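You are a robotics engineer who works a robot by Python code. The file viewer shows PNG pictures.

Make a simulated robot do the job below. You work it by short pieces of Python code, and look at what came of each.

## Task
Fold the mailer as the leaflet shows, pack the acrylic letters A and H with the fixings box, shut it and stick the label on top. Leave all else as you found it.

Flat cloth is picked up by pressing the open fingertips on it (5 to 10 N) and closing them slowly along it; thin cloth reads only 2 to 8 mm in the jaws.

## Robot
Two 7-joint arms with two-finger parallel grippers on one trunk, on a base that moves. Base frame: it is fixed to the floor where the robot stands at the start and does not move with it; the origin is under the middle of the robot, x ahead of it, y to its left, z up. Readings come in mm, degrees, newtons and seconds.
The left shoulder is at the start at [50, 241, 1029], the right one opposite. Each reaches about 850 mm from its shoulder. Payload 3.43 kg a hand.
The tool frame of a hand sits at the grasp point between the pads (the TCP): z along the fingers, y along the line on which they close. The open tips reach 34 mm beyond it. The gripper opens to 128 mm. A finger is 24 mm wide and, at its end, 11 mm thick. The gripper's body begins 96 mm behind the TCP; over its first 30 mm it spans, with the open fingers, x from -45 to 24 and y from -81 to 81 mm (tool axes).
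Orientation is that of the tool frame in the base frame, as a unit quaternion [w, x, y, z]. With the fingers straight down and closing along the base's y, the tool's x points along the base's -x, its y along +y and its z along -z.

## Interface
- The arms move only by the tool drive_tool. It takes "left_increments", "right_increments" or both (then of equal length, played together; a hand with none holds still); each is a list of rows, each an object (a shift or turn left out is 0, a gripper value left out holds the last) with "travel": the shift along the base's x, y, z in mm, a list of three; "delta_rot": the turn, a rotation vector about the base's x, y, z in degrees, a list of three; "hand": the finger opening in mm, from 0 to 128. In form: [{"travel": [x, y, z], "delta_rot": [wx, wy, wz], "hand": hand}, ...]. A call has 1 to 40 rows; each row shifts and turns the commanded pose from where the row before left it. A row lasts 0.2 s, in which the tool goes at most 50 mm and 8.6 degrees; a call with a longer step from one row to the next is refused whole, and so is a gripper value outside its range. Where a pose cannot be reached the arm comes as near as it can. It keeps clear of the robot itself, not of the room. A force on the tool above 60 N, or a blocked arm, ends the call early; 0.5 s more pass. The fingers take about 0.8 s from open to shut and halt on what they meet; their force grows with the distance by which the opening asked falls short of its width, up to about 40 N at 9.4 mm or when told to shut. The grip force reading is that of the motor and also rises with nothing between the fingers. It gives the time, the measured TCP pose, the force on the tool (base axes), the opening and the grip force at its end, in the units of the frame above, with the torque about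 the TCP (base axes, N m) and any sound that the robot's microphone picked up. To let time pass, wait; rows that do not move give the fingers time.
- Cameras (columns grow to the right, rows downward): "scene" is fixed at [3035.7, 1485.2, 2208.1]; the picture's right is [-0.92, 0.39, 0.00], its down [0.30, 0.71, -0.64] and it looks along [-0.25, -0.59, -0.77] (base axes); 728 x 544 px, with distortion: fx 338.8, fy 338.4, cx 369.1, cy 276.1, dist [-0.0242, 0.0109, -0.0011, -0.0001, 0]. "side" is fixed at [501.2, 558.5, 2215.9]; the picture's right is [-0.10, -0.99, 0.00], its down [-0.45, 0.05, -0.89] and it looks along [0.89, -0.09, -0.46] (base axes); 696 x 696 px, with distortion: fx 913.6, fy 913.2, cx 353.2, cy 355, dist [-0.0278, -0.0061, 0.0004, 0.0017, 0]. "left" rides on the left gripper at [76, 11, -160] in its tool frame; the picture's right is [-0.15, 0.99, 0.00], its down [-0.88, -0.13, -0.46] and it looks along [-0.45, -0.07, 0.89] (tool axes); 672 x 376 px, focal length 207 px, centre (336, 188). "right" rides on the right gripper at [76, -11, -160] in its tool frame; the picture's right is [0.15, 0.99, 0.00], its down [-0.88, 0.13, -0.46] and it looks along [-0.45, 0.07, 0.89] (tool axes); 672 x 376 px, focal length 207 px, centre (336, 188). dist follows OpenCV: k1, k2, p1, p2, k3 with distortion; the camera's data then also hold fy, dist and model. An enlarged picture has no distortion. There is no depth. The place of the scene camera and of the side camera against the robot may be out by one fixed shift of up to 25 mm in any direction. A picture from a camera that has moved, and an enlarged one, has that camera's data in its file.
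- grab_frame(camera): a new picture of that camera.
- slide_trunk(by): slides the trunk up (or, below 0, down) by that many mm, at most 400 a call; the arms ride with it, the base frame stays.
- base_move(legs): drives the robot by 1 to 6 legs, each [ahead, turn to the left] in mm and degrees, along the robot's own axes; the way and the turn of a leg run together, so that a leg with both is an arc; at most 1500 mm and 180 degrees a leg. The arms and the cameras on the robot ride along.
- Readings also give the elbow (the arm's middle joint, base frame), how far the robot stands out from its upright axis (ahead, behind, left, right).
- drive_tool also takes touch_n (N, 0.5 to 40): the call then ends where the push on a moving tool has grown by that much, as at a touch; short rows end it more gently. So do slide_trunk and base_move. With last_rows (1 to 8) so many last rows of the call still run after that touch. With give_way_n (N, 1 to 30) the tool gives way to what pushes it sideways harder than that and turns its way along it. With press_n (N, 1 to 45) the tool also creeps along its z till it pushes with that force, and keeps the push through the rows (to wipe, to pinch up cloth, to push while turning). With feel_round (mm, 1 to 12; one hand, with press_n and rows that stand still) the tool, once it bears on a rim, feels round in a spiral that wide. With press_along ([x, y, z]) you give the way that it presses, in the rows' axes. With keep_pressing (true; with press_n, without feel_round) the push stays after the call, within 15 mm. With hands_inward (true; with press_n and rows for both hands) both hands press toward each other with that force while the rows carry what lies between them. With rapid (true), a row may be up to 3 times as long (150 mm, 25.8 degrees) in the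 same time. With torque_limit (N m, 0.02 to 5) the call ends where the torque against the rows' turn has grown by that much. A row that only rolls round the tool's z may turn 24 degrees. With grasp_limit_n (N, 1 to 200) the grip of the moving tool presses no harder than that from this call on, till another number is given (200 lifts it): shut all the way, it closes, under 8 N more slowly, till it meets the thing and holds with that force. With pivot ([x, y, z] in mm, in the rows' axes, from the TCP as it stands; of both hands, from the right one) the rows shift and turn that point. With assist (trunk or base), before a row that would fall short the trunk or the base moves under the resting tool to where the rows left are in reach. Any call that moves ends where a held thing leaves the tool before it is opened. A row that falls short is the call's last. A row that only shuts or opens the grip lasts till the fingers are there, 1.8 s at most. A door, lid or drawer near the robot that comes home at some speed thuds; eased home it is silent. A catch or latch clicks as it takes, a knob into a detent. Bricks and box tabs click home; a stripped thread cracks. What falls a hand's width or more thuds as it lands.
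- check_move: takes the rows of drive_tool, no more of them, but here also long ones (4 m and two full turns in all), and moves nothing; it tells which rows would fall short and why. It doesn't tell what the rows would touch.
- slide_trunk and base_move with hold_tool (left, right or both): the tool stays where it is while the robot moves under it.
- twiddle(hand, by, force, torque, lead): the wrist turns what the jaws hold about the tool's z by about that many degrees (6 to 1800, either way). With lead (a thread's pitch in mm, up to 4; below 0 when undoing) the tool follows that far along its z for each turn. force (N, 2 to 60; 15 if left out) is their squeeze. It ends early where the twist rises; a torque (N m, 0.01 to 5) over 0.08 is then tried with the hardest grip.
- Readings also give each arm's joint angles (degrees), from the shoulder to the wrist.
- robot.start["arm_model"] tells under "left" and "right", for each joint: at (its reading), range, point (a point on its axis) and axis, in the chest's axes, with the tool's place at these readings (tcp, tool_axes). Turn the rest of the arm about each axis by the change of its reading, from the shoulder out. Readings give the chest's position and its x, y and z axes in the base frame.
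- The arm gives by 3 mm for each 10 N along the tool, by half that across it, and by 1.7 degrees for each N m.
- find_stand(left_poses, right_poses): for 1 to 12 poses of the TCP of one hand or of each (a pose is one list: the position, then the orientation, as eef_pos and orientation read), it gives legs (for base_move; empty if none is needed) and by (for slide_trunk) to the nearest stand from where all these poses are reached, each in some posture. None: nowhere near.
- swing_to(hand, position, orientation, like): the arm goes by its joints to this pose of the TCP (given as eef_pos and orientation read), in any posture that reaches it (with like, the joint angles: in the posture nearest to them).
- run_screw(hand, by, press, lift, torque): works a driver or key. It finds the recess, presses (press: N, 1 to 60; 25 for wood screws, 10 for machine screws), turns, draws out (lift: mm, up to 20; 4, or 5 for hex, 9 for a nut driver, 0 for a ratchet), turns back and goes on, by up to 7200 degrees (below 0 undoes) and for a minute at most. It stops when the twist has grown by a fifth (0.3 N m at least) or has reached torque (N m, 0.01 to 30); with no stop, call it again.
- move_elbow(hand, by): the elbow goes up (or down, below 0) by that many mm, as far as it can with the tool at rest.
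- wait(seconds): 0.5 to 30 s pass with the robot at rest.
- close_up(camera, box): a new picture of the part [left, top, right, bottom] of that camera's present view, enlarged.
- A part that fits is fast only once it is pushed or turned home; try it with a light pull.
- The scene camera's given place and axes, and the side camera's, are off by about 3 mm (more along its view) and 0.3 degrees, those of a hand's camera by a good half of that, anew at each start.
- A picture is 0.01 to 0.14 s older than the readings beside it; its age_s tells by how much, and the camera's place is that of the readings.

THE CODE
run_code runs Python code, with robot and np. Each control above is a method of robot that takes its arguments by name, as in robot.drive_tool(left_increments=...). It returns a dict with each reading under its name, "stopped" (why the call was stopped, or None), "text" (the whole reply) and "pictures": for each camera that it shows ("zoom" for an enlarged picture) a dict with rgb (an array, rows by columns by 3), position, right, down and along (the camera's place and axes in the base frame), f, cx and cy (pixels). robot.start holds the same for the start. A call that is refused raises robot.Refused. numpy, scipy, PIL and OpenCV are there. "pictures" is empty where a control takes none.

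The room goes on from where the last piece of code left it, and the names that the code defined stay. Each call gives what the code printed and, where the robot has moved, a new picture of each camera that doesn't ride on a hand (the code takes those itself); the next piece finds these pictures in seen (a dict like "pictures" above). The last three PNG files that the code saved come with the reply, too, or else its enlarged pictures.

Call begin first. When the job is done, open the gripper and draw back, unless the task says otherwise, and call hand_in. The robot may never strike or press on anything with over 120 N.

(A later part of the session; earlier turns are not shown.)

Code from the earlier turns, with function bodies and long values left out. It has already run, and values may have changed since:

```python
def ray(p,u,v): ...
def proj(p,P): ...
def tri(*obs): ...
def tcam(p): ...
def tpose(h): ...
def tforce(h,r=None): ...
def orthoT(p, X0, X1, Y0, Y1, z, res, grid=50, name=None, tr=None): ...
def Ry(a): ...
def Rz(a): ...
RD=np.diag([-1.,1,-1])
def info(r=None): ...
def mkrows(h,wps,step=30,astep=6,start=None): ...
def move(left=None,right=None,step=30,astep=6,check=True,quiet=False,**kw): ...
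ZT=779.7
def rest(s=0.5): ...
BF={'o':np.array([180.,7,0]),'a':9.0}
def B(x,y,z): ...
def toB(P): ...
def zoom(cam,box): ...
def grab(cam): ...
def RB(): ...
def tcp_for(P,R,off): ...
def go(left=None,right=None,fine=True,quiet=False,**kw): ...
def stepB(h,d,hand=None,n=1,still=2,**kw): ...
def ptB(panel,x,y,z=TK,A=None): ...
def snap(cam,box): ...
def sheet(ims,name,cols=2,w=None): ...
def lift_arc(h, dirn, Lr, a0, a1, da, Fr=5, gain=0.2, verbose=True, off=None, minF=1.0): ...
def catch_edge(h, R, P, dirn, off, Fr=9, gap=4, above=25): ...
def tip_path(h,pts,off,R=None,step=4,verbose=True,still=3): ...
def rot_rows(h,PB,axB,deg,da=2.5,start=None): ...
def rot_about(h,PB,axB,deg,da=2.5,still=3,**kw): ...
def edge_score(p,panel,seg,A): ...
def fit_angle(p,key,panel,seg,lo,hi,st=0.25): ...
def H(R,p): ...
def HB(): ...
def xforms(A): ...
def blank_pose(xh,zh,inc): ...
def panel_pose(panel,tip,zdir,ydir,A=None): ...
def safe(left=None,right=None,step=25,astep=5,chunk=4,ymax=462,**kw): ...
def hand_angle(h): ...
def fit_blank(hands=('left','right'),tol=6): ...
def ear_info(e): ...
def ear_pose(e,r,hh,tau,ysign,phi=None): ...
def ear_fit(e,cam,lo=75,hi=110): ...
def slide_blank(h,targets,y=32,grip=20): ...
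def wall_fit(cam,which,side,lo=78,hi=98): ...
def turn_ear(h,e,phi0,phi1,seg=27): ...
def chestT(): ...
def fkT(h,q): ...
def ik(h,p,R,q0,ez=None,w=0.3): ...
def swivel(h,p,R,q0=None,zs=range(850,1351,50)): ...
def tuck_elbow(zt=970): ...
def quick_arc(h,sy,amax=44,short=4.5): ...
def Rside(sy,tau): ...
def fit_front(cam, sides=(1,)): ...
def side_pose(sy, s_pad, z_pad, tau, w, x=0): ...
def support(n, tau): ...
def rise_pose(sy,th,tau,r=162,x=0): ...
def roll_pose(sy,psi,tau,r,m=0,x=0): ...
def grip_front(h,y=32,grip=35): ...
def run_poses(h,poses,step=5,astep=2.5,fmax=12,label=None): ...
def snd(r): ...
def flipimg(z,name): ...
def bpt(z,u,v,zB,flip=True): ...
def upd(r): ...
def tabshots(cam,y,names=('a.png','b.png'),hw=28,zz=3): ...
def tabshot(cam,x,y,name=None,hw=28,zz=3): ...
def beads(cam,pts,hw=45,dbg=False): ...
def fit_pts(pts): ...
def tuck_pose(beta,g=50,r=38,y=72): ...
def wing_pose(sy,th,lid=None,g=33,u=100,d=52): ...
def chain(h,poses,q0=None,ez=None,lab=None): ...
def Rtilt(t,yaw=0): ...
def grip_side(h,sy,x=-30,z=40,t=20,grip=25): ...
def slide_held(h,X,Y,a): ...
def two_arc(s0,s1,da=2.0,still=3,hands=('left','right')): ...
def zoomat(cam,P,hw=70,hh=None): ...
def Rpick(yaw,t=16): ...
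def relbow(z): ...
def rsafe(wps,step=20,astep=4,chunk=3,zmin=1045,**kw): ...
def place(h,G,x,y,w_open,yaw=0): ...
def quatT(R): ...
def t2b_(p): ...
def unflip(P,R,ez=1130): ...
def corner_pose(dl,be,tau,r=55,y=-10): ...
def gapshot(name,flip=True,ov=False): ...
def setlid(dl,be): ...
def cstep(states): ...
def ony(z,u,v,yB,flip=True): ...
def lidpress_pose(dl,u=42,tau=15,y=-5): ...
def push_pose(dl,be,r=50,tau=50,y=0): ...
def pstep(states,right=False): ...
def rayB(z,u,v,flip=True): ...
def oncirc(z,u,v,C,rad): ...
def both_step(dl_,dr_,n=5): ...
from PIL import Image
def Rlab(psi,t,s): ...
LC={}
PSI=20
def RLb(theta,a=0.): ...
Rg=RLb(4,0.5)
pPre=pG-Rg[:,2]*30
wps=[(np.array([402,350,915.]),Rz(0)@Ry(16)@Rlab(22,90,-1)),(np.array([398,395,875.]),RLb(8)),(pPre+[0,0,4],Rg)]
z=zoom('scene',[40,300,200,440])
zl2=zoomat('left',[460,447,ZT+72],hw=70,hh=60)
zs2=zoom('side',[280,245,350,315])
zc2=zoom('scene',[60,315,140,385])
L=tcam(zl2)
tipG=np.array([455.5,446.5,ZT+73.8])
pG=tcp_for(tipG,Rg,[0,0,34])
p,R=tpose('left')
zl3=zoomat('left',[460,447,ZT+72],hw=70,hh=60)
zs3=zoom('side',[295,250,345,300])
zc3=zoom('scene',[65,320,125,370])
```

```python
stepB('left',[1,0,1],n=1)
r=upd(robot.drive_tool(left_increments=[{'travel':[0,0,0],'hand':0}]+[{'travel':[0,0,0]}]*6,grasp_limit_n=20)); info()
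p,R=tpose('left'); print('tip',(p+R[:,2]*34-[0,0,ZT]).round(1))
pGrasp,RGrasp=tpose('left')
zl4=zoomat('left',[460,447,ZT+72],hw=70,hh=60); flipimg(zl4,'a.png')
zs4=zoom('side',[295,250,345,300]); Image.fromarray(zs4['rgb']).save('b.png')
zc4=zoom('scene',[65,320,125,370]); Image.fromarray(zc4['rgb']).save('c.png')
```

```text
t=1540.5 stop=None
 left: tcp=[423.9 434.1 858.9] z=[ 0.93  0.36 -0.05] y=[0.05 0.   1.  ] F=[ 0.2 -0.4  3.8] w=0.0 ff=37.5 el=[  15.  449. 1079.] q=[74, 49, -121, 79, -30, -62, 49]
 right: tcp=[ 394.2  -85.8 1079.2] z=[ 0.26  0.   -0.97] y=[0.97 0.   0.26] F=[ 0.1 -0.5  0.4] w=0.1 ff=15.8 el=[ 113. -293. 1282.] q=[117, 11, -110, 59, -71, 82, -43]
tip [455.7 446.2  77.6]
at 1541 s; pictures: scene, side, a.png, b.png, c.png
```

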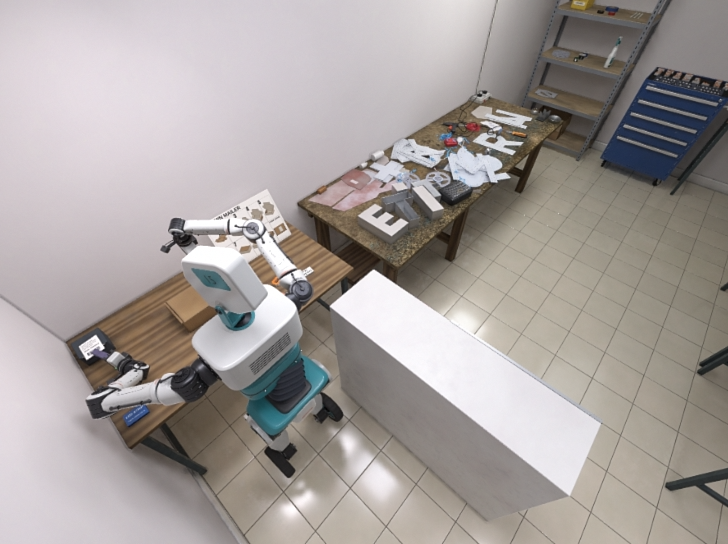

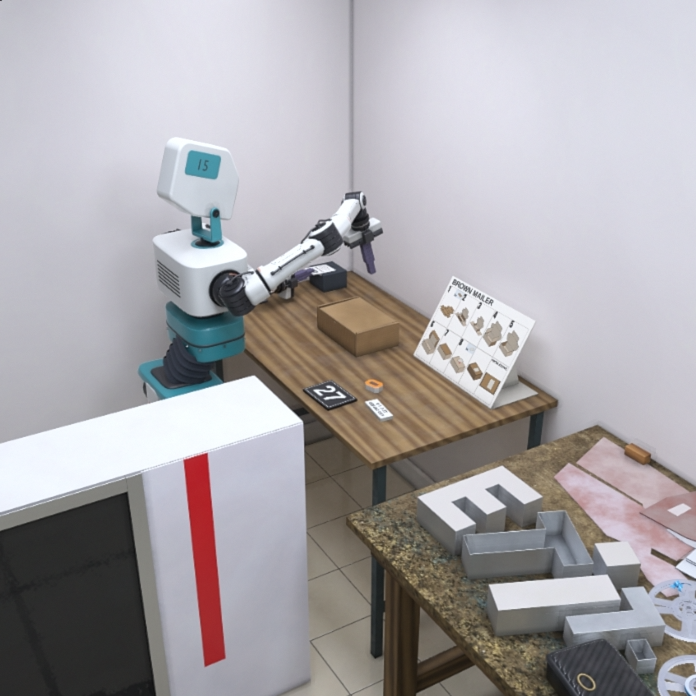

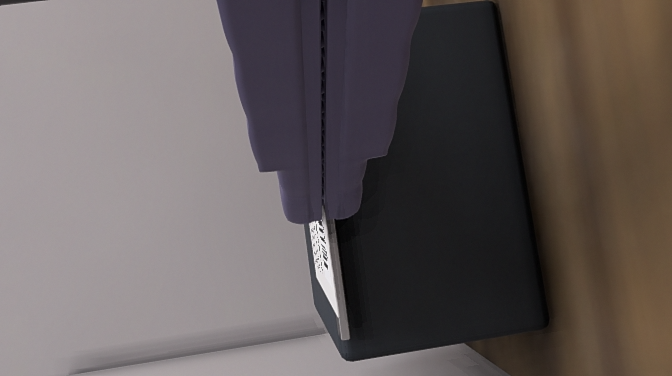

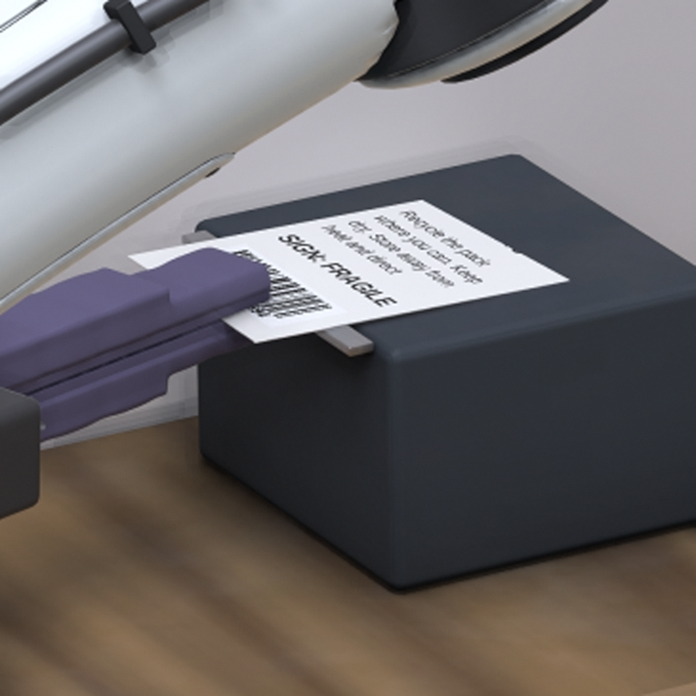

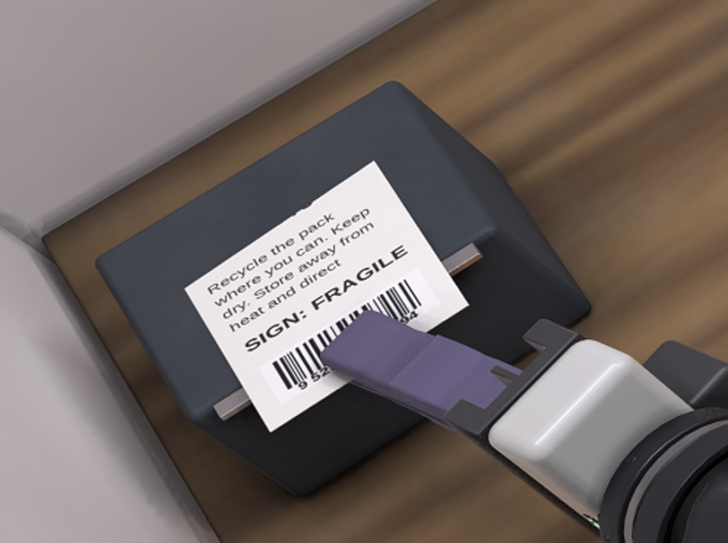

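```python
Rn=RLb(0,0.5)
tipN=np.array([455.5,446.3,ZT+75.5])
move(left=[(tcp_for(tipN,Rn,[0,0,34]),Rn)],step=2,astep=1)
r=rest(); info()
p,R=tpose('left'); print('tip',(p+R[:,2]*34-[0,0,ZT]).round(1))
zs5=zoom('side',[295,250,345,300]); Image.fromarray(zs5['rgb']).save('a.png')
for i in range(3):
    stepB('left',[-2,0,3],n=2); p,R=tpose('left'); print('tip',(p+R[:,2]*34-[0,0,ZT]).round(1),tforce('left').round(1))
zs5=zoom('side',[295,250,345,300]); Image.fromarray(zs5['rgb']).save('b.png')
zc5=zoom('scene',[65,320,125,370]); Image.fromarray(zc5['rgb']).save('c.png')
```

```text
t=1541.6 stop=None
 left: tcp=[423.  433.3 854.5] z=[ 0.94  0.35 -0.  ] y=[ 0. -0.  1.] F=[-1.5  0.5  4.8] w=0.0 ff=36.8 el=[  13.  442. 1071.] q=[72, 48, -120, 76, -33, -64, 52]
 right: tcp=[ 394.2  -85.9 1079.2] z=[ 0.26  0.   -0.97] y=[0.97 0.   0.26] F=[0.3 0.1 0.2] w=0.1 ff=15.9 el=[ 113. -293. 1282.] q=[117, 11, -110, 59, -71, 82, -43]
t=1542.1 stop=None
 left: tcp=[423.1 433.4 854.9] z=[ 0.94  0.35 -0.  ] y=[ 0. -0.  1.] F=[-0.2  0.7  4.8] w=0.0 ff=37.0 el=[  13.  443. 1071.] q=[72, 48, -120, 76, -33, -64, 52]
 right: tcp=[ 394.1  -85.8 1079.2] z=[ 0.26  0.   -0.97] y=[0.97 0.   0.26] F=[ 0.2 -0.2  0.8] w=0.1 ff=16.1 el=[ 113. -293. 1282.] q=[117, 11, -110, 59, -71, 82, -43]
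tip [454.9 445.2  75.1]
tip [453.8 444.7  76.4] [-0.1  0.4  2.2]
tip [452.3 445.8  78.3] [ 0.9 -0.3 -0.6]
tip [449.8 445.3  80.2] [ 0.1 -0.6 -0.4]
at 1545 s; pictures: scene, side, a.png, b.png, c.png
```

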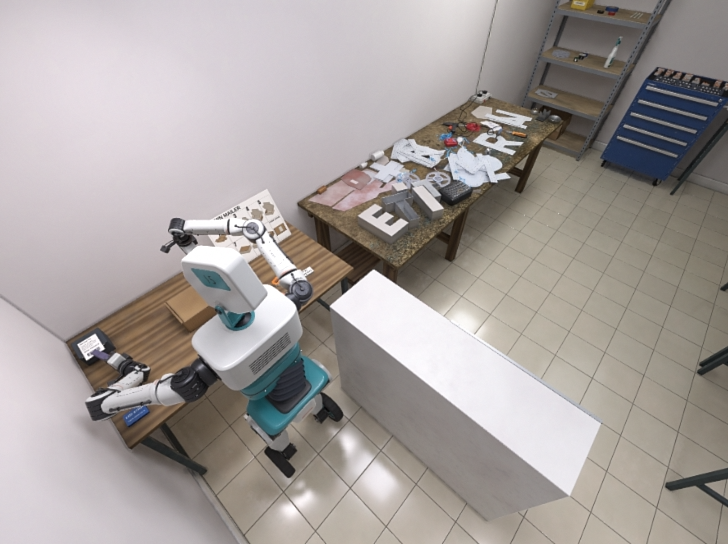

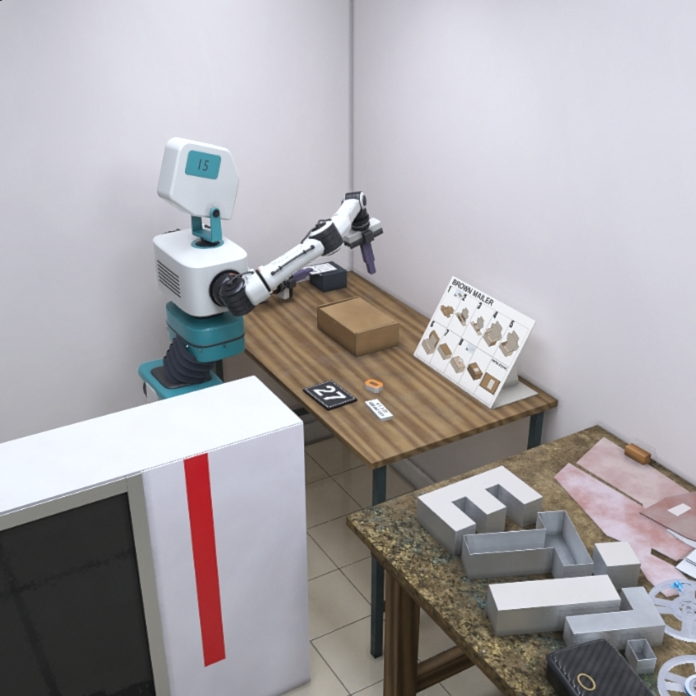

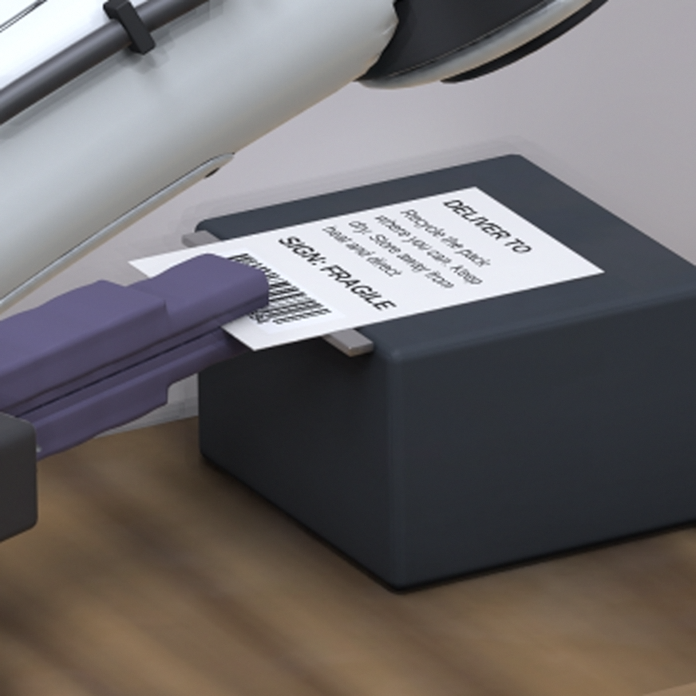

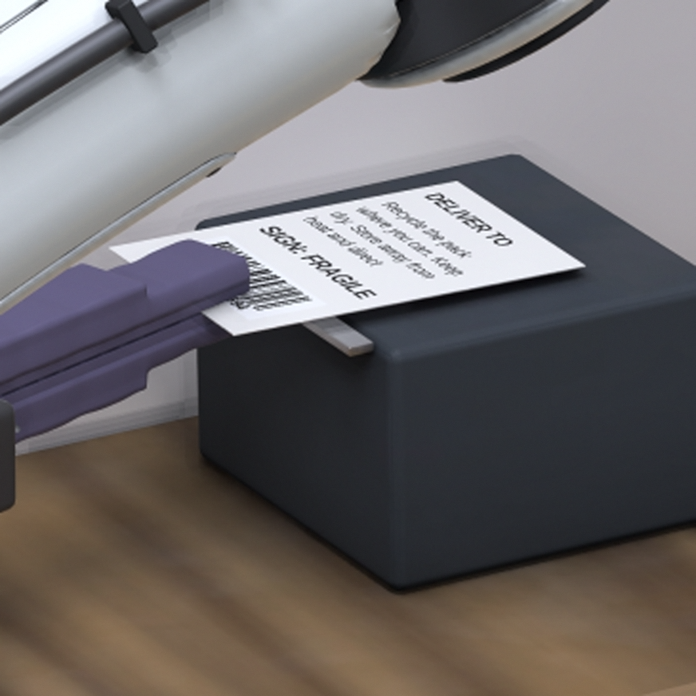

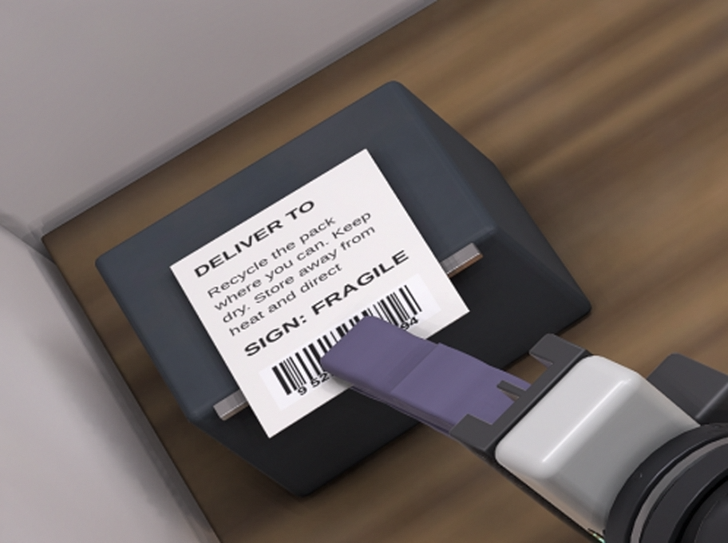

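```python
p,R=tpose('left')
safe(left=[(p+[0,-10,25],Rn),(np.array([400,330,915.]),Rn)],step=12,astep=2,ymax=460); info()
safe(left=[(np.array([370,250,940.]),RLb(8))],step=15,astep=2,ymax=460); info()
pH,RH=tpose('left')
cen=pH+RH[:,2]*34+RH@(Rlab(PSI,90,-1).T@np.array([43.5,1.5,0]))
print('label centre guess',cen.round(1))
def zoomP(cam,P,hw):
    uv=proj(tcam(seen[cam]),np.array(P,float))[0]
    return zoom(cam,[uv[0]-hw,uv[1]-hw*(1 if cam=='side' else 0.747),uv[0]+hw,uv[1]+hw*(1 if cam=='side' else 0.747)])
zs6=zoomP('side',cen,30); Image.fromarray(zs6['rgb']).save('a.png')
zc6=zoomP('scene',cen,30); Image.fromarray(zc6['rgb']).save('b.png')
zl6=zoomat('left',cen,hw=70,hh=60); flipimg(zl6,'c.png')
```

```text
t=1549.0 stop=None
 left: tcp=[399.1 330.5 915.9] z=[0.94 0.35 0.  ] y=[-0.  0.  1.] F=[-0.3  0.1 -1.7] w=0.0 ff=37.0 el=[  25.  440. 1090.] q=[77, 47, -117, 98, -24, -79, 35]
 right: tcp=[ 394.6  -85.5 1078.9] z=[ 0.26  0.   -0.97] y=[0.97 0.01 0.26] F=[-0.8 -0.2  0.1] w=0.1 ff=16.0 el=[ 109. -290. 1280.] q=[117, 11, -110, 58, -71, 82, -44]
t=1551.5 stop=None
 left: tcp=[371.1 248.7 938.9] z=[ 0.93  0.34 -0.13] y=[ 0.14 -0.    0.99] F=[-0.3  0.  -0.2] w=0.0 ff=37.7 el=[  47.  420. 1101.] q=[82, 41, -114, 110, -10, -89, 22]
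 right: tcp=[ 394.6  -85.5 1078.9] z=[ 0.26  0.   -0.97] y=[0.97 0.01 0.26] F=[1.2 0.2 0.9] w=0.1 ff=15.9 el=[ 112. -292. 1280.] q=[117, 11, -110, 58, -71, 82, -44]
label centre guess [445.7 262.  928.2]
at 1552 s; pictures: scene, side, a.png, b.png, c.png
```

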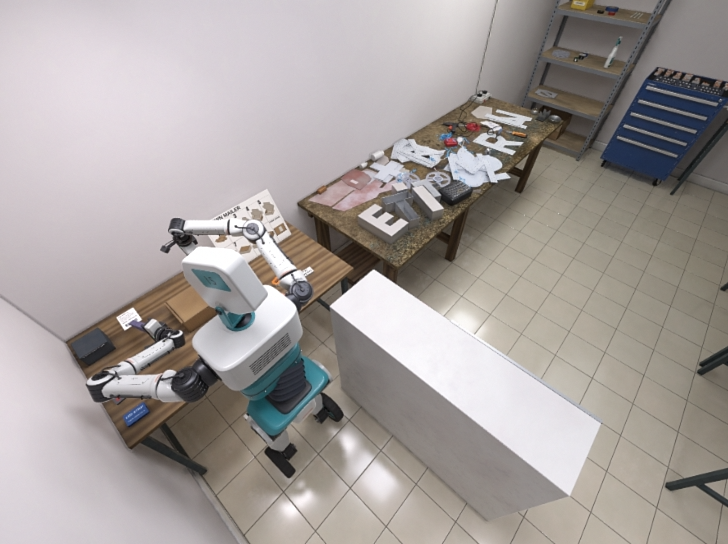

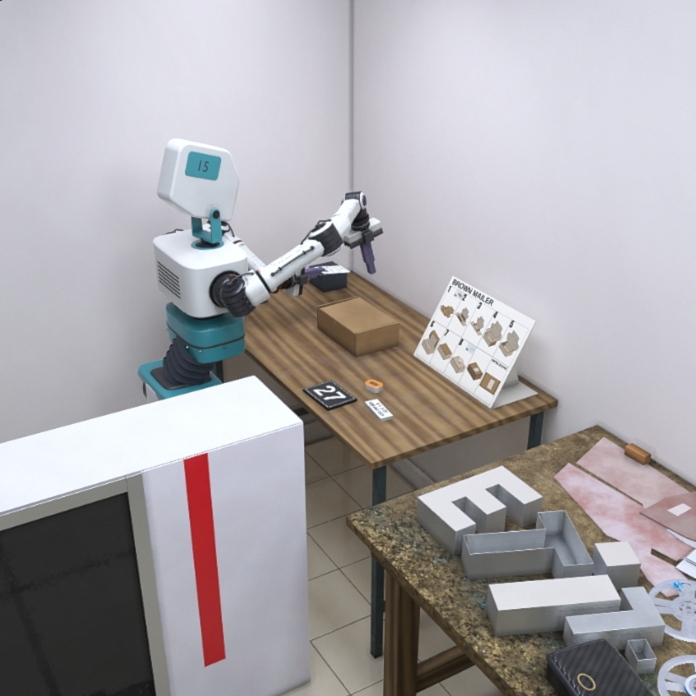

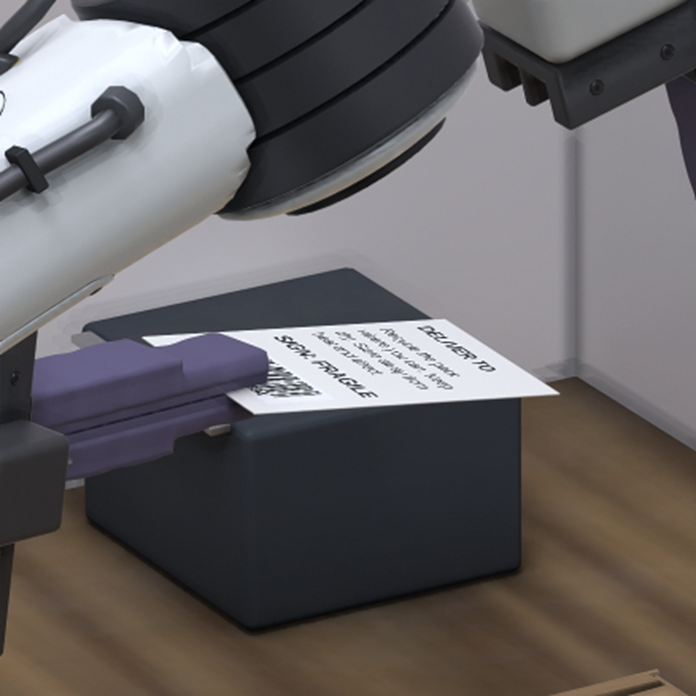

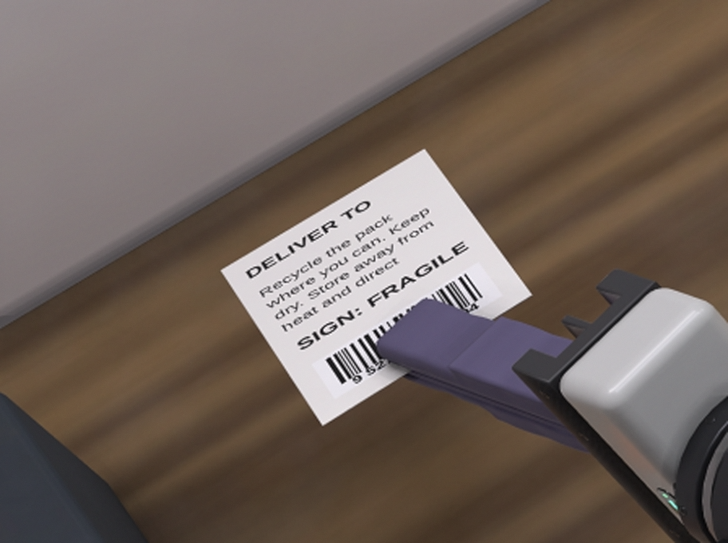

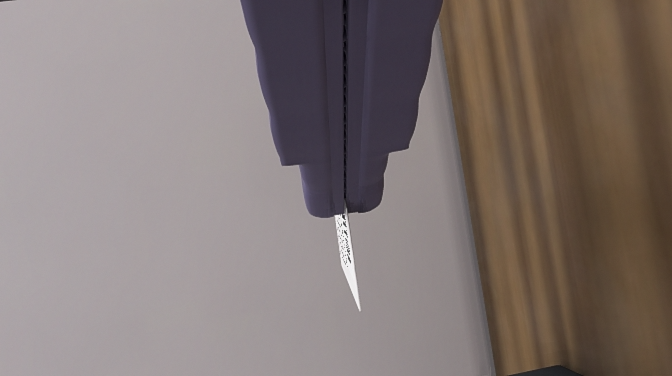

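```python
S=tcam(zs6); C=tcam(zc6)
obs={'FL':((143,337),(323,425)),'FR':((252,413),(532,295)),'BR':((560,394),(424,149)),'BL':((444,319),(221,270))}
R0=Rlab(PSI,90,-1)
LH={}
for k,(a,b) in obs.items():
    X,e=tri((S,*a),(C,*b)); LH[k]=R0@(RH.T@(X-pH)-[0,0,34]); print(k,X.round(1),e,'rel tip',LH[k].round(1))
print('centre',np.mean(list(LH.values()),0).round(1))
d=(LH['BL']+LH['BR']-LH['FL']-LH['FR'])/2; print('yaw',np.degrees(np.arctan2(d[1],d[0])),'pitch',np.degrees(np.arctan2(-d[2],d[0])))
zs7=zoom('side',[308,278,408,378]); Image.fromarray(zs7['rgb']).save('a.png')
zc7=zoom('scene',[155,275,235,335]); Image.fromarray(zc7['rgb']).save('b.png')
gr=grab('right'); flipimg(gr,'c.png')
print(BF)
```

```text
FL [387.7 299.6 933.7] [1.0, 1.0] rel tip [-14.7  39.2  -2.8]
FR [386.1 223.3 934.1] [0.8, 0.8] rel tip [-16.4 -37.1  -2.6]
BR [500.9 223.  917.1] [0.8, 0.8] rel tip [ 99.6 -37.6  -3. ]
BL [501.2 299.1 917.6] [0.7, 0.7] rel tip [100.   38.6  -2.7]
centre [42.1  0.8 -2.8]
yaw -0.29384618755624453 pitch 0.06537081287224854
{'o': array([379.71, -21.04,   0.  ]), 'a': np.float64(0.2129115502115445)}
at 1552 s; pictures: a.png, b.png, c.png
```

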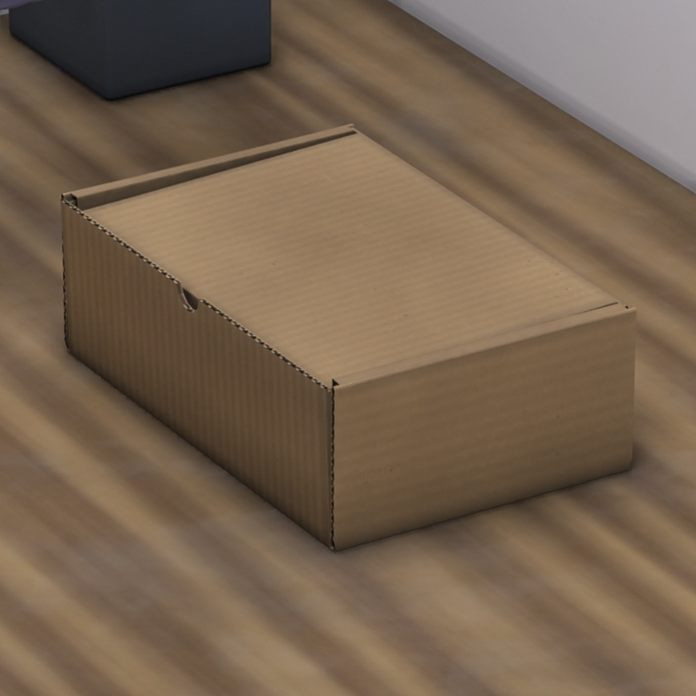

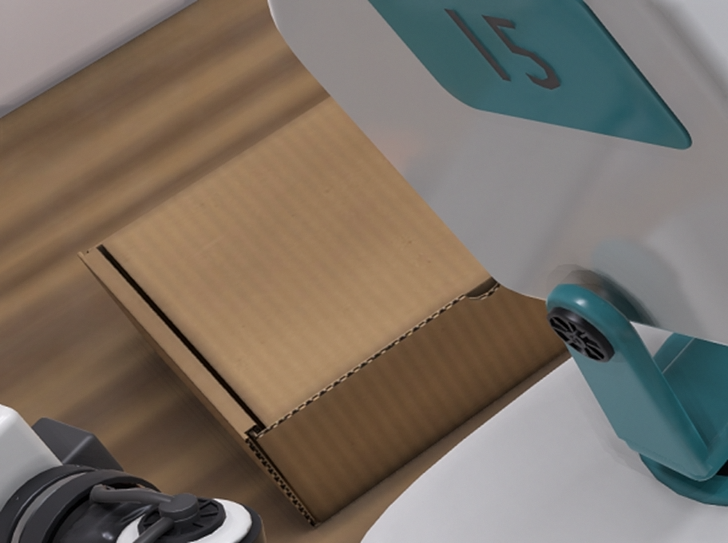

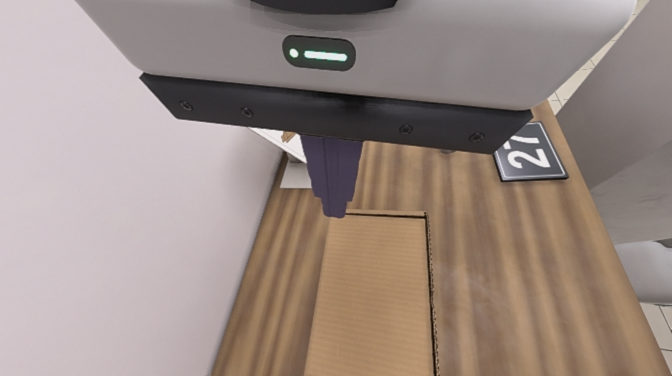

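```python
S=tcam(zs7); C=tcam(zc7)
def onz(p,u,v,z):
    o,d=ray(p,u,v); return o+d*(ZT+z-o[2])/d[2]
for nm,uv,z in [('FR bottom',(333,549),0),('BR bottom',(632,470),0),('FL bottom',(67,348),0),('BR top',(635,310),91.8),('FR top',(337,387),91.8),('BL top',(351,125),91.8),('FL top',(63,195),89.4)]:
    X=onz(S,*uv,z); print(nm,X[:2].round(1),toB(X).round(1))
for nm,a,b in [('BL top',(351,125),(80,253)),('FL bottom',(67,348),(315,524)),('FL top',(63,195),(246,437)),('notch',(192,309),(482,299))]:
    X,e=tri((S,*a),(C,*b)); print(nm,toB(X).round(1),e)
zr=zoom('right',[215,0,375,190]); flipimg(zr,'a.png')
im=orthoT(gr,270,500,-180,130,ZT+90,0.45,50,'b.png')
Rp=RLb(10,0.5)
tipP=B(-41.5,-20,107.5); pP=tcp_for(tipP,Rp,[0,0,34]); print(pP.round(1))
swivel('left',pP,Rp,np.array([95,-20,-130,84,43,-98,50.]),zs=range(1000,1300,25))
```

```text
FR bottom [ 297.1 -160.2] [ -83.1 -138.9    0. ]
BR bottom [ 471.7 -162.6] [  91.5 -141.9    0. ]
FL bottom [295.2 109.1] [-84.  130.5   0. ]
BR top [ 468.3 -166.8] [  88.  -146.1   91.8]
FR top [ 295.4 -166.6] [ -84.8 -145.2   91.8]
BL top [465.7 103.5] [ 86.5 124.2  91.8]
FL top [293.3 106.5] [-86.  127.9  89.4]
BL top [ 91.3 133.1  86.8] [0.8, 0.8]
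FL bottom [-84.1 131.2  -0.8] [0.6, 0.6]
FL top [-84.7 131.   87.5] [0.6, 0.6]
notch [-83.2   1.3  72.9] [1.7, 1.7]
[306.9 -53.1 892.7]
   [  83.  157. 1000.] [  62.  -10. -103.   79.  -11. -110.   13.]
   [  94.  150. 1025.] [  68.  -12. -109.   79.   -2. -111.   19.]
   [ 100.  140. 1050.] [  73.  -14. -114.   79.    7. -111.   25.]
   [ 104.  128. 1075.] [  78.  -16. -120.   79.   16. -110.   31.]
   [ 104.  113. 1100.] [  84.  -19. -126.   79.   25. -107.   37.]
   [  99.   96. 1123.] [  88.  -23. -131.   79.   33. -105.   42.]
at 1552 s; pictures: a.png, b.png
```

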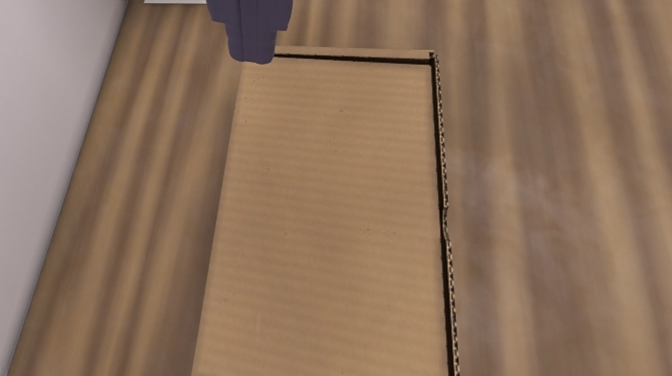

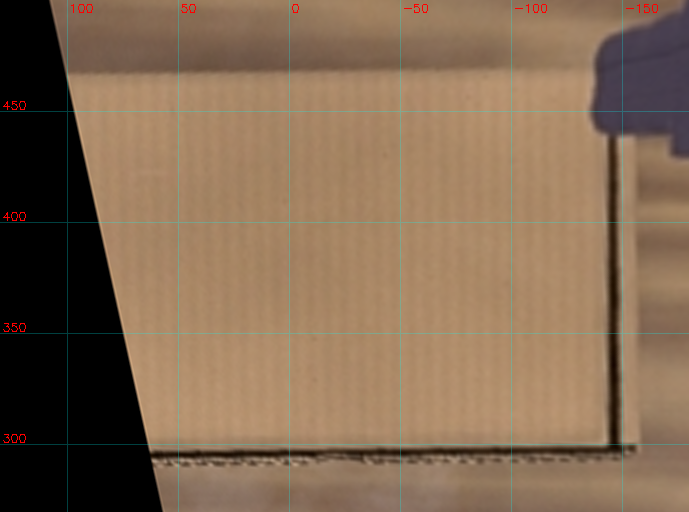

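```python
BF['o']=np.array([382.,-23.5,0.]); BF['a']=0.5
Rp=RLb(10,0.8)
tipP=B(-41.5,-19.8,107.5); pP=tcp_for(tipP,Rp,[0,0,34]); print(pP.round(1))
wps=[(np.array([345,100,935.]),RLb(10)),(pP+[0,0,25],Rp),(pP,Rp),(pP+[-30,0,3],Rp)]
rows=mkrows('left',wps,25,4); print(len(rows))
print(robot.check_move(left_increments=rows)['text'])
for dz in (0,-80):
  for dy,da in ((0,0),(120,0),(120,-10),(180,0)):
    R_=RLb(10,0.8+da); p_=tcp_for(tipP+[0,dy,-dz],R_,[0,0,34])
    out=[]
    for ez in (1050,1100,1150,1200):
        q,e,el=ik('left',p_,R_,np.array([95,-10,-120,84,30,-98,40.]),ez-dz,0.1)
        out.append((int(el[2]+dz),int(q[1]),int(q[5])))
    print(dz,dy,da,out)
```

```text
[309.4 -55.7 892.7]
17
every row is in reach
0 0 0 [(1050, -14, -110), (1100, -20, -106), (1119, -22, -104), (1121, -22, -104)]
0 120 0 [(1050, 7, -112), (1100, 2, -110), (1149, -6, -106), (1193, -17, -97)]
0 120 -10 [(1050, 16, -103), (1100, 10, -104), (1150, 1, -102), (1191, -9, -97)]
0 180 0 [(1050, 19, -109), (1100, 13, -109), (1149, 4, -106), (1188, -5, -100)]
-80 0 0 [(1050, -14, -112), (1099, -20, -106), (1120, -22, -102), (1123, -22, -102)]
-80 120 0 [(1050, 7, -114), (1100, 2, -110), (1149, -5, -103), (1199, -19, -89)]
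-80 120 -10 [(1050, 15, -106), (1100, 10, -104), (1149, 2, -100), (1199, -11, -91)]
-80 180 0 [(1050, 19, -112), (1100, 13, -109), (1149, 5, -104), (1199, -8, -93)]
at 1552 s; pictures: scene, side
```

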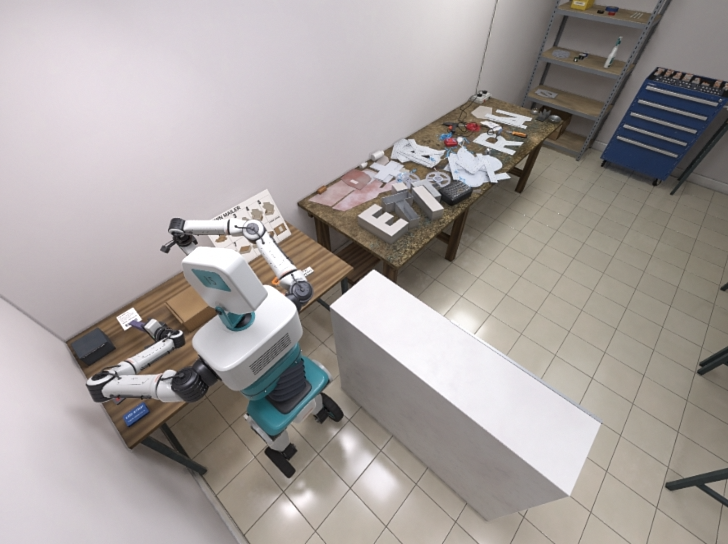

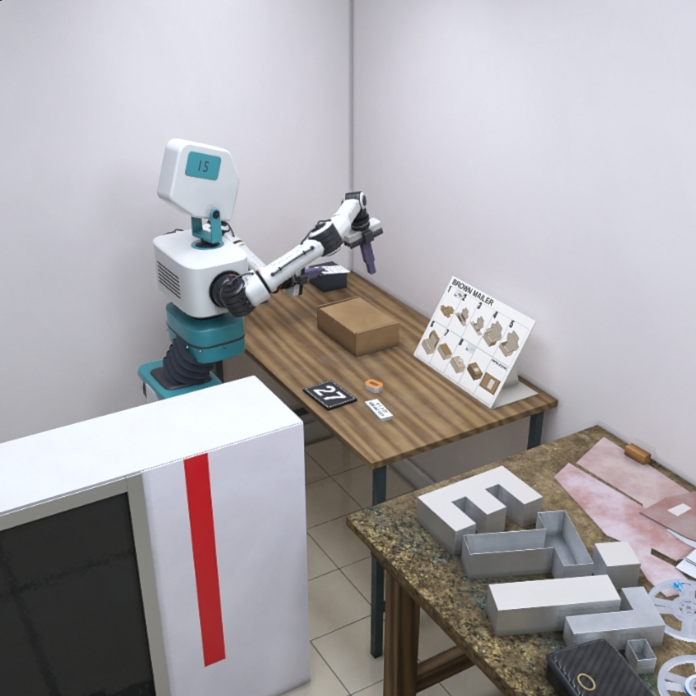

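```python
safe(left=[(np.array([345,100,940.]),RLb(10)),(pP+[0,0,30],Rp)],step=20,astep=3); info()
go(left=[(pP+[0,0,14],Rp)],step=5)
gr=grab('right'); flipimg(gr,'a.png')
im=orthoT(gr,270,500,-180,130,ZT+106,0.45,50,'b.png')
zs8=zoom('side',[300,275,410,385]); Image.fromarray(zs8['rgb']).save('c.png')
```

```text
t=1557.7 stop=None
 left: tcp=[310.3 -55.2 923.4] z=[ 0.92  0.35 -0.16] y=[0.17 0.01 0.99] F=[ 0.1 -0.3  0.4] w=0.0 ff=37.6 el=[ 100.  152. 1040.] q=[70, -11, -106, 81, -2, -112, 16]
 right: tcp=[ 394.6  -85.5 1078.9] z=[ 0.26  0.   -0.97] y=[0.97 0.01 0.26] F=[ 0.1 -0.   0.3] w=0.1 ff=15.4 el=[ 112. -293. 1281.] q=[117, 11, -110, 59, -71, 82, -43]
t=1560.2 stop=None
 left: tcp=[309.  -55.1 907.8] z=[ 0.92  0.35 -0.16] y=[ 0.17 -0.01  0.99] F=[0.4 0.5 0.1] w=0.0 ff=36.6 el=[  96.  149. 1034.] q=[68, -12, -107, 79, -3, -111, 17]
 right: tcp=[ 394.5  -85.6 1078.9] z=[ 0.26  0.   -0.97] y=[0.97 0.01 0.26] F=[ 0.5  0.3 -0.7] w=0.1 ff=15.9 el=[ 112. -293. 1281.] q=[117, 11, -110, 59, -71, 82, -43]
at 1560 s; pictures: scene, side, a.png, b.png, c.png
```

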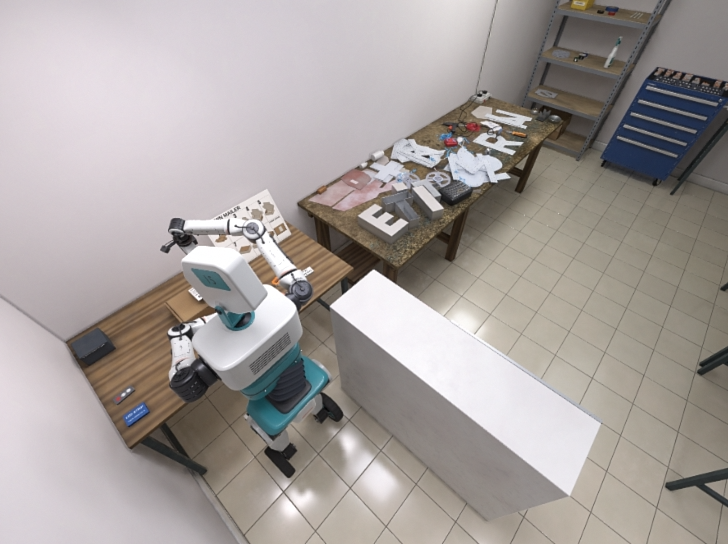

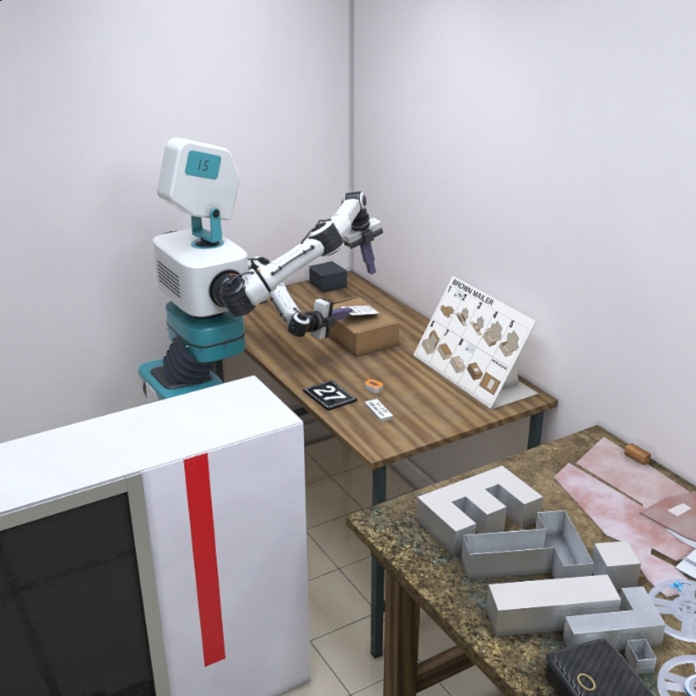

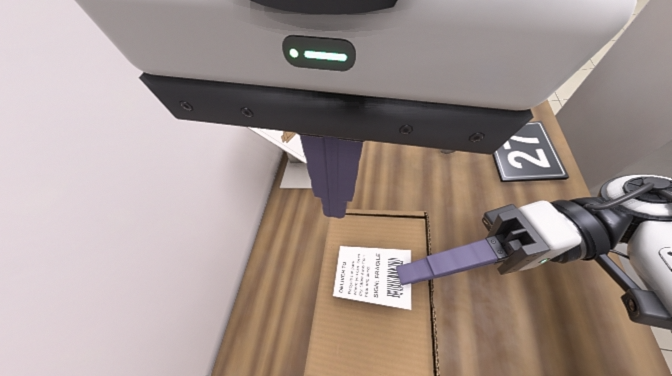

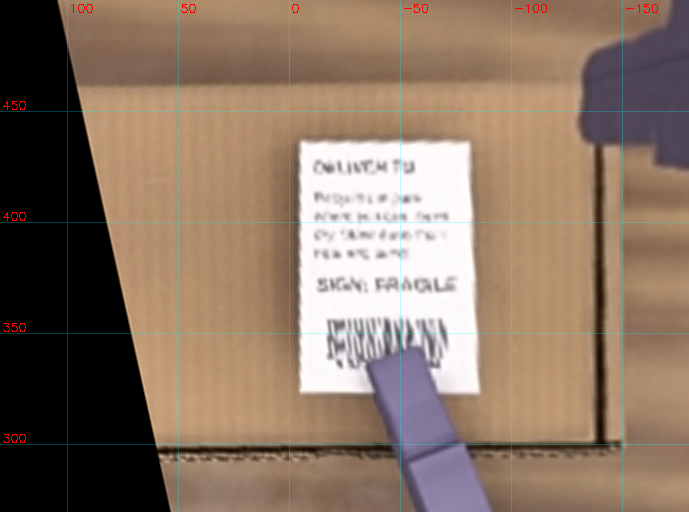

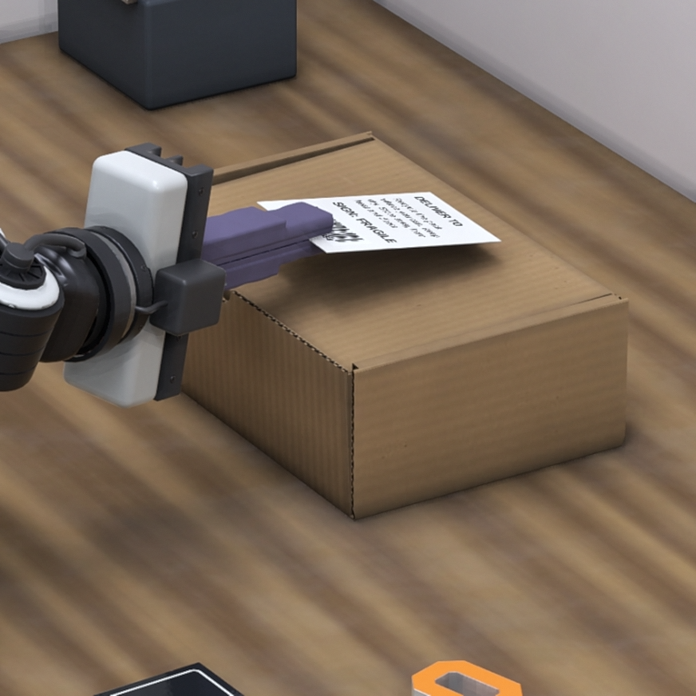

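```python
zr=zoom('right',[225,45,365,180]); flipimg(zr,'a.png')
im1=orthoT(zr,280,480,-170,30,ZT+90,0.3,0)
im2=orthoT(zr,280,480,-170,30,ZT+105.5,0.3,0)
im3=orthoT(zr,280,480,-170,30,ZT+125.3,0.3,0)
def edges(im,axis,at,lo,hi,X1=480,Y1=30,res=0.3):
    g=im.astype(float).mean(2)
    if axis=='X':  # profile along X at Y=at
        c=int((Y1-at)/res); pr=g[:,c-6:c+7].mean(1); co=X1-np.arange(len(pr))*res
    else:
        c=int((X1-at)/res); pr=g[c-4:c+5].mean(0); co=Y1-np.arange(len(pr))*res
    d=np.gradient(pr); m=(co>lo)&(co<hi); i=np.argmax(np.abs(d)*m); return round(co[i],1)
print('hinge edge',[edges(im1,'X',y,455,478) for y in (20,-20,-60,-110)])
print('right outer edge',[edges(im1,'Y',x,-165,-153) for x in (310,360,420)], 'slot',[edges(im1,'Y',x,-146,-138) for x in (310,360,420)])
print('label far',[edges(im2,'X',y,430,450) for y in (-10,-40,-75)],'far l/r',edges(im2,'Y',434,-10,5),edges(im2,'Y',434,-90,-75))
print('label near',[edges(im3,'X',y,315,330) for y in (-10,-75)],'near l/r',edges(im3,'Y',330,-10,5),edges(im3,'Y',330,-90,-75))
orthoT(zr,280,480,-170,30,ZT+90,0.3,20,'b.png');
p,R=tpose('left'); print(toB(p+R[:,2]*34))
for k,v in LH.items(): print(k,(p+R@(R0.T@np.array([v[0],v[1],0])+[0,0,34])-[0,0,ZT]).round(1))
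```

```text
hinge edge [np.float64(468.6), np.float64(468.9), np.float64(469.5), np.float64(469.8)]
right outer edge [np.float64(-157.8), np.float64(-156.9), np.float64(-156.3)] slot [np.float64(-144.0), np.float64(-144.0), np.float64(-144.0)]
label far [np.float64(436.8), np.float64(436.8), np.float64(436.8)] far l/r -5.4 -81.3
label near [np.float64(324.9), np.float64(324.9)] near l/r -5.4 -81.0
[-41.76 -19.37 122.78]
FL [325.6  -4.2 125.5]
FR [324.6 -80.5 125.3]
BR [438.9 -80.  105.7]
BL [438.6  -3.8 106.1]
at 1560 s; pictures: a.png, b.png
```

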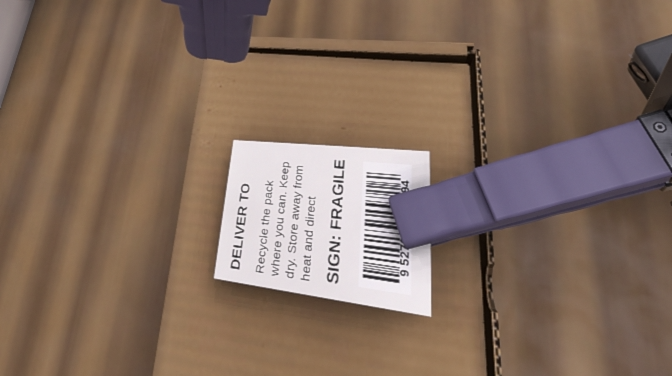

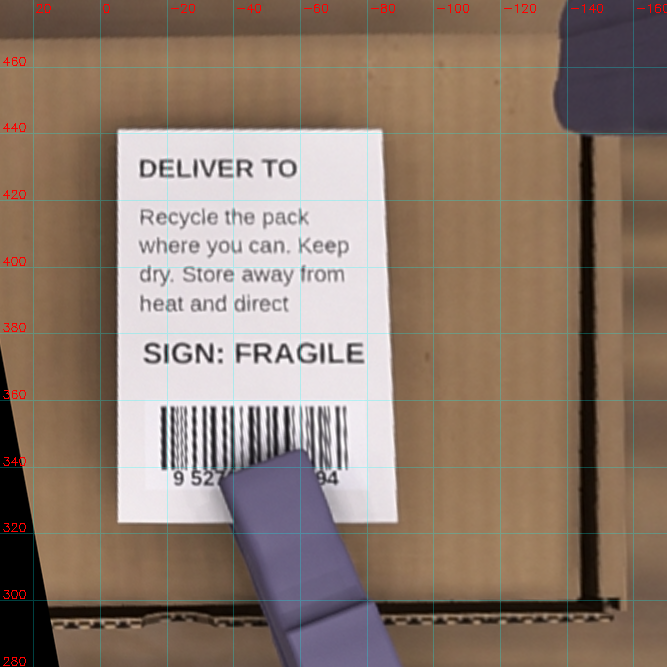

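```python
Rp=RLb(10,1.2)
tipP=B(-39.2,-19.2,107.5); pP=tcp_for(tipP,Rp,[0,0,34])
RRp=RB()@Ry(-15)@Rz(-90)@RD
pRt=tcp_for(B(61,-19,135),RRp,[0,0,34])
chain('right',[(pRt,RRp)],ez=1220)
go(right=[(pRt+[0,0,40],RRp),(pRt,RRp)],step=20)
go(left=[(pP+[0,0,6],Rp)],step=3)
for i in range(6):
    stepB('left',[0,0,-1.5],n=1,still=3)
    p,R=tpose('left'); F=tforce('left'); print(toB(p+R[:,2]*34).round(1),F.round(1))
    if F[2]>1.0: break
zr=zoom('right',[215,30,395,200]); flipimg(zr,'a.png')
zs8=zoom('side',[325,285,395,355]); Image.fromarray(zs8['rgb']).save('b.png')
zl=zoomat('left',B(0,-19,95),hw=80,hh=60); flipimg(zl,'c.png')
```

```text
r 0 e 0.0 wrist [ 373.  -43. 1175.] el [ 134. -219. 1220.] q [ 106.   -3. -125.   43.  -63.   68.  -48.]
t=1564.1 stop=None
 left: tcp=[309.2 -55.  907.6] z=[ 0.92  0.35 -0.16] y=[ 0.17 -0.01  0.99] F=[0.2 1.1 0.5] w=0.0 ff=36.7 el=[  90.  151. 1033.] q=[68, -12, -107, 79, -3, -111, 17]
 right: tcp=[434.7 -41.2 947.8] z=[ 0.26  0.   -0.97] y=[0.97 0.01 0.26] F=[-0.2  0.1  1. ] w=0.1 ff=16.2 el=[ 137. -227. 1199.] q=[101, -1, -113, 43, -76, 72, -46]
t=1566.5 stop=None
 left: tcp=[312.7 -55.7 898.3] z=[ 0.92  0.36 -0.16] y=[0.18 0.   0.98] F=[1.2 0.9 0.4] w=0.0 ff=37.1 el=[  90.  145. 1027.] q=[67, -12, -107, 77, -3, -110, 18]
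 right: tcp=[434.8 -41.3 947.8] z=[ 0.26  0.   -0.97] y=[0.97 0.01 0.26] F=[ 0.   0.5 -0.1] w=0.1 ff=16.5 el=[ 137. -227. 1199.] q=[101, -1, -113, 43, -76, 72, -46]
[-37.4 -19.4 112.6] [-0.1 -0.   0.3]
[-37.  -19.3 110.9] [-1.   0.2  0. ]
[-37.7 -19.8 110.1] [ 0.  -0.7 -0.9]
[-38.9 -20.3 106.9] [ 0.3 -0.6  0.1]
[-38.6 -20.2 107.4] [ 0.3 -1.  -0.1]
[-38.6 -20.4 105.7] [-0.1  0.2  2.3]
at 1572 s; pictures: scene, side, a.png, b.png, c.png
```

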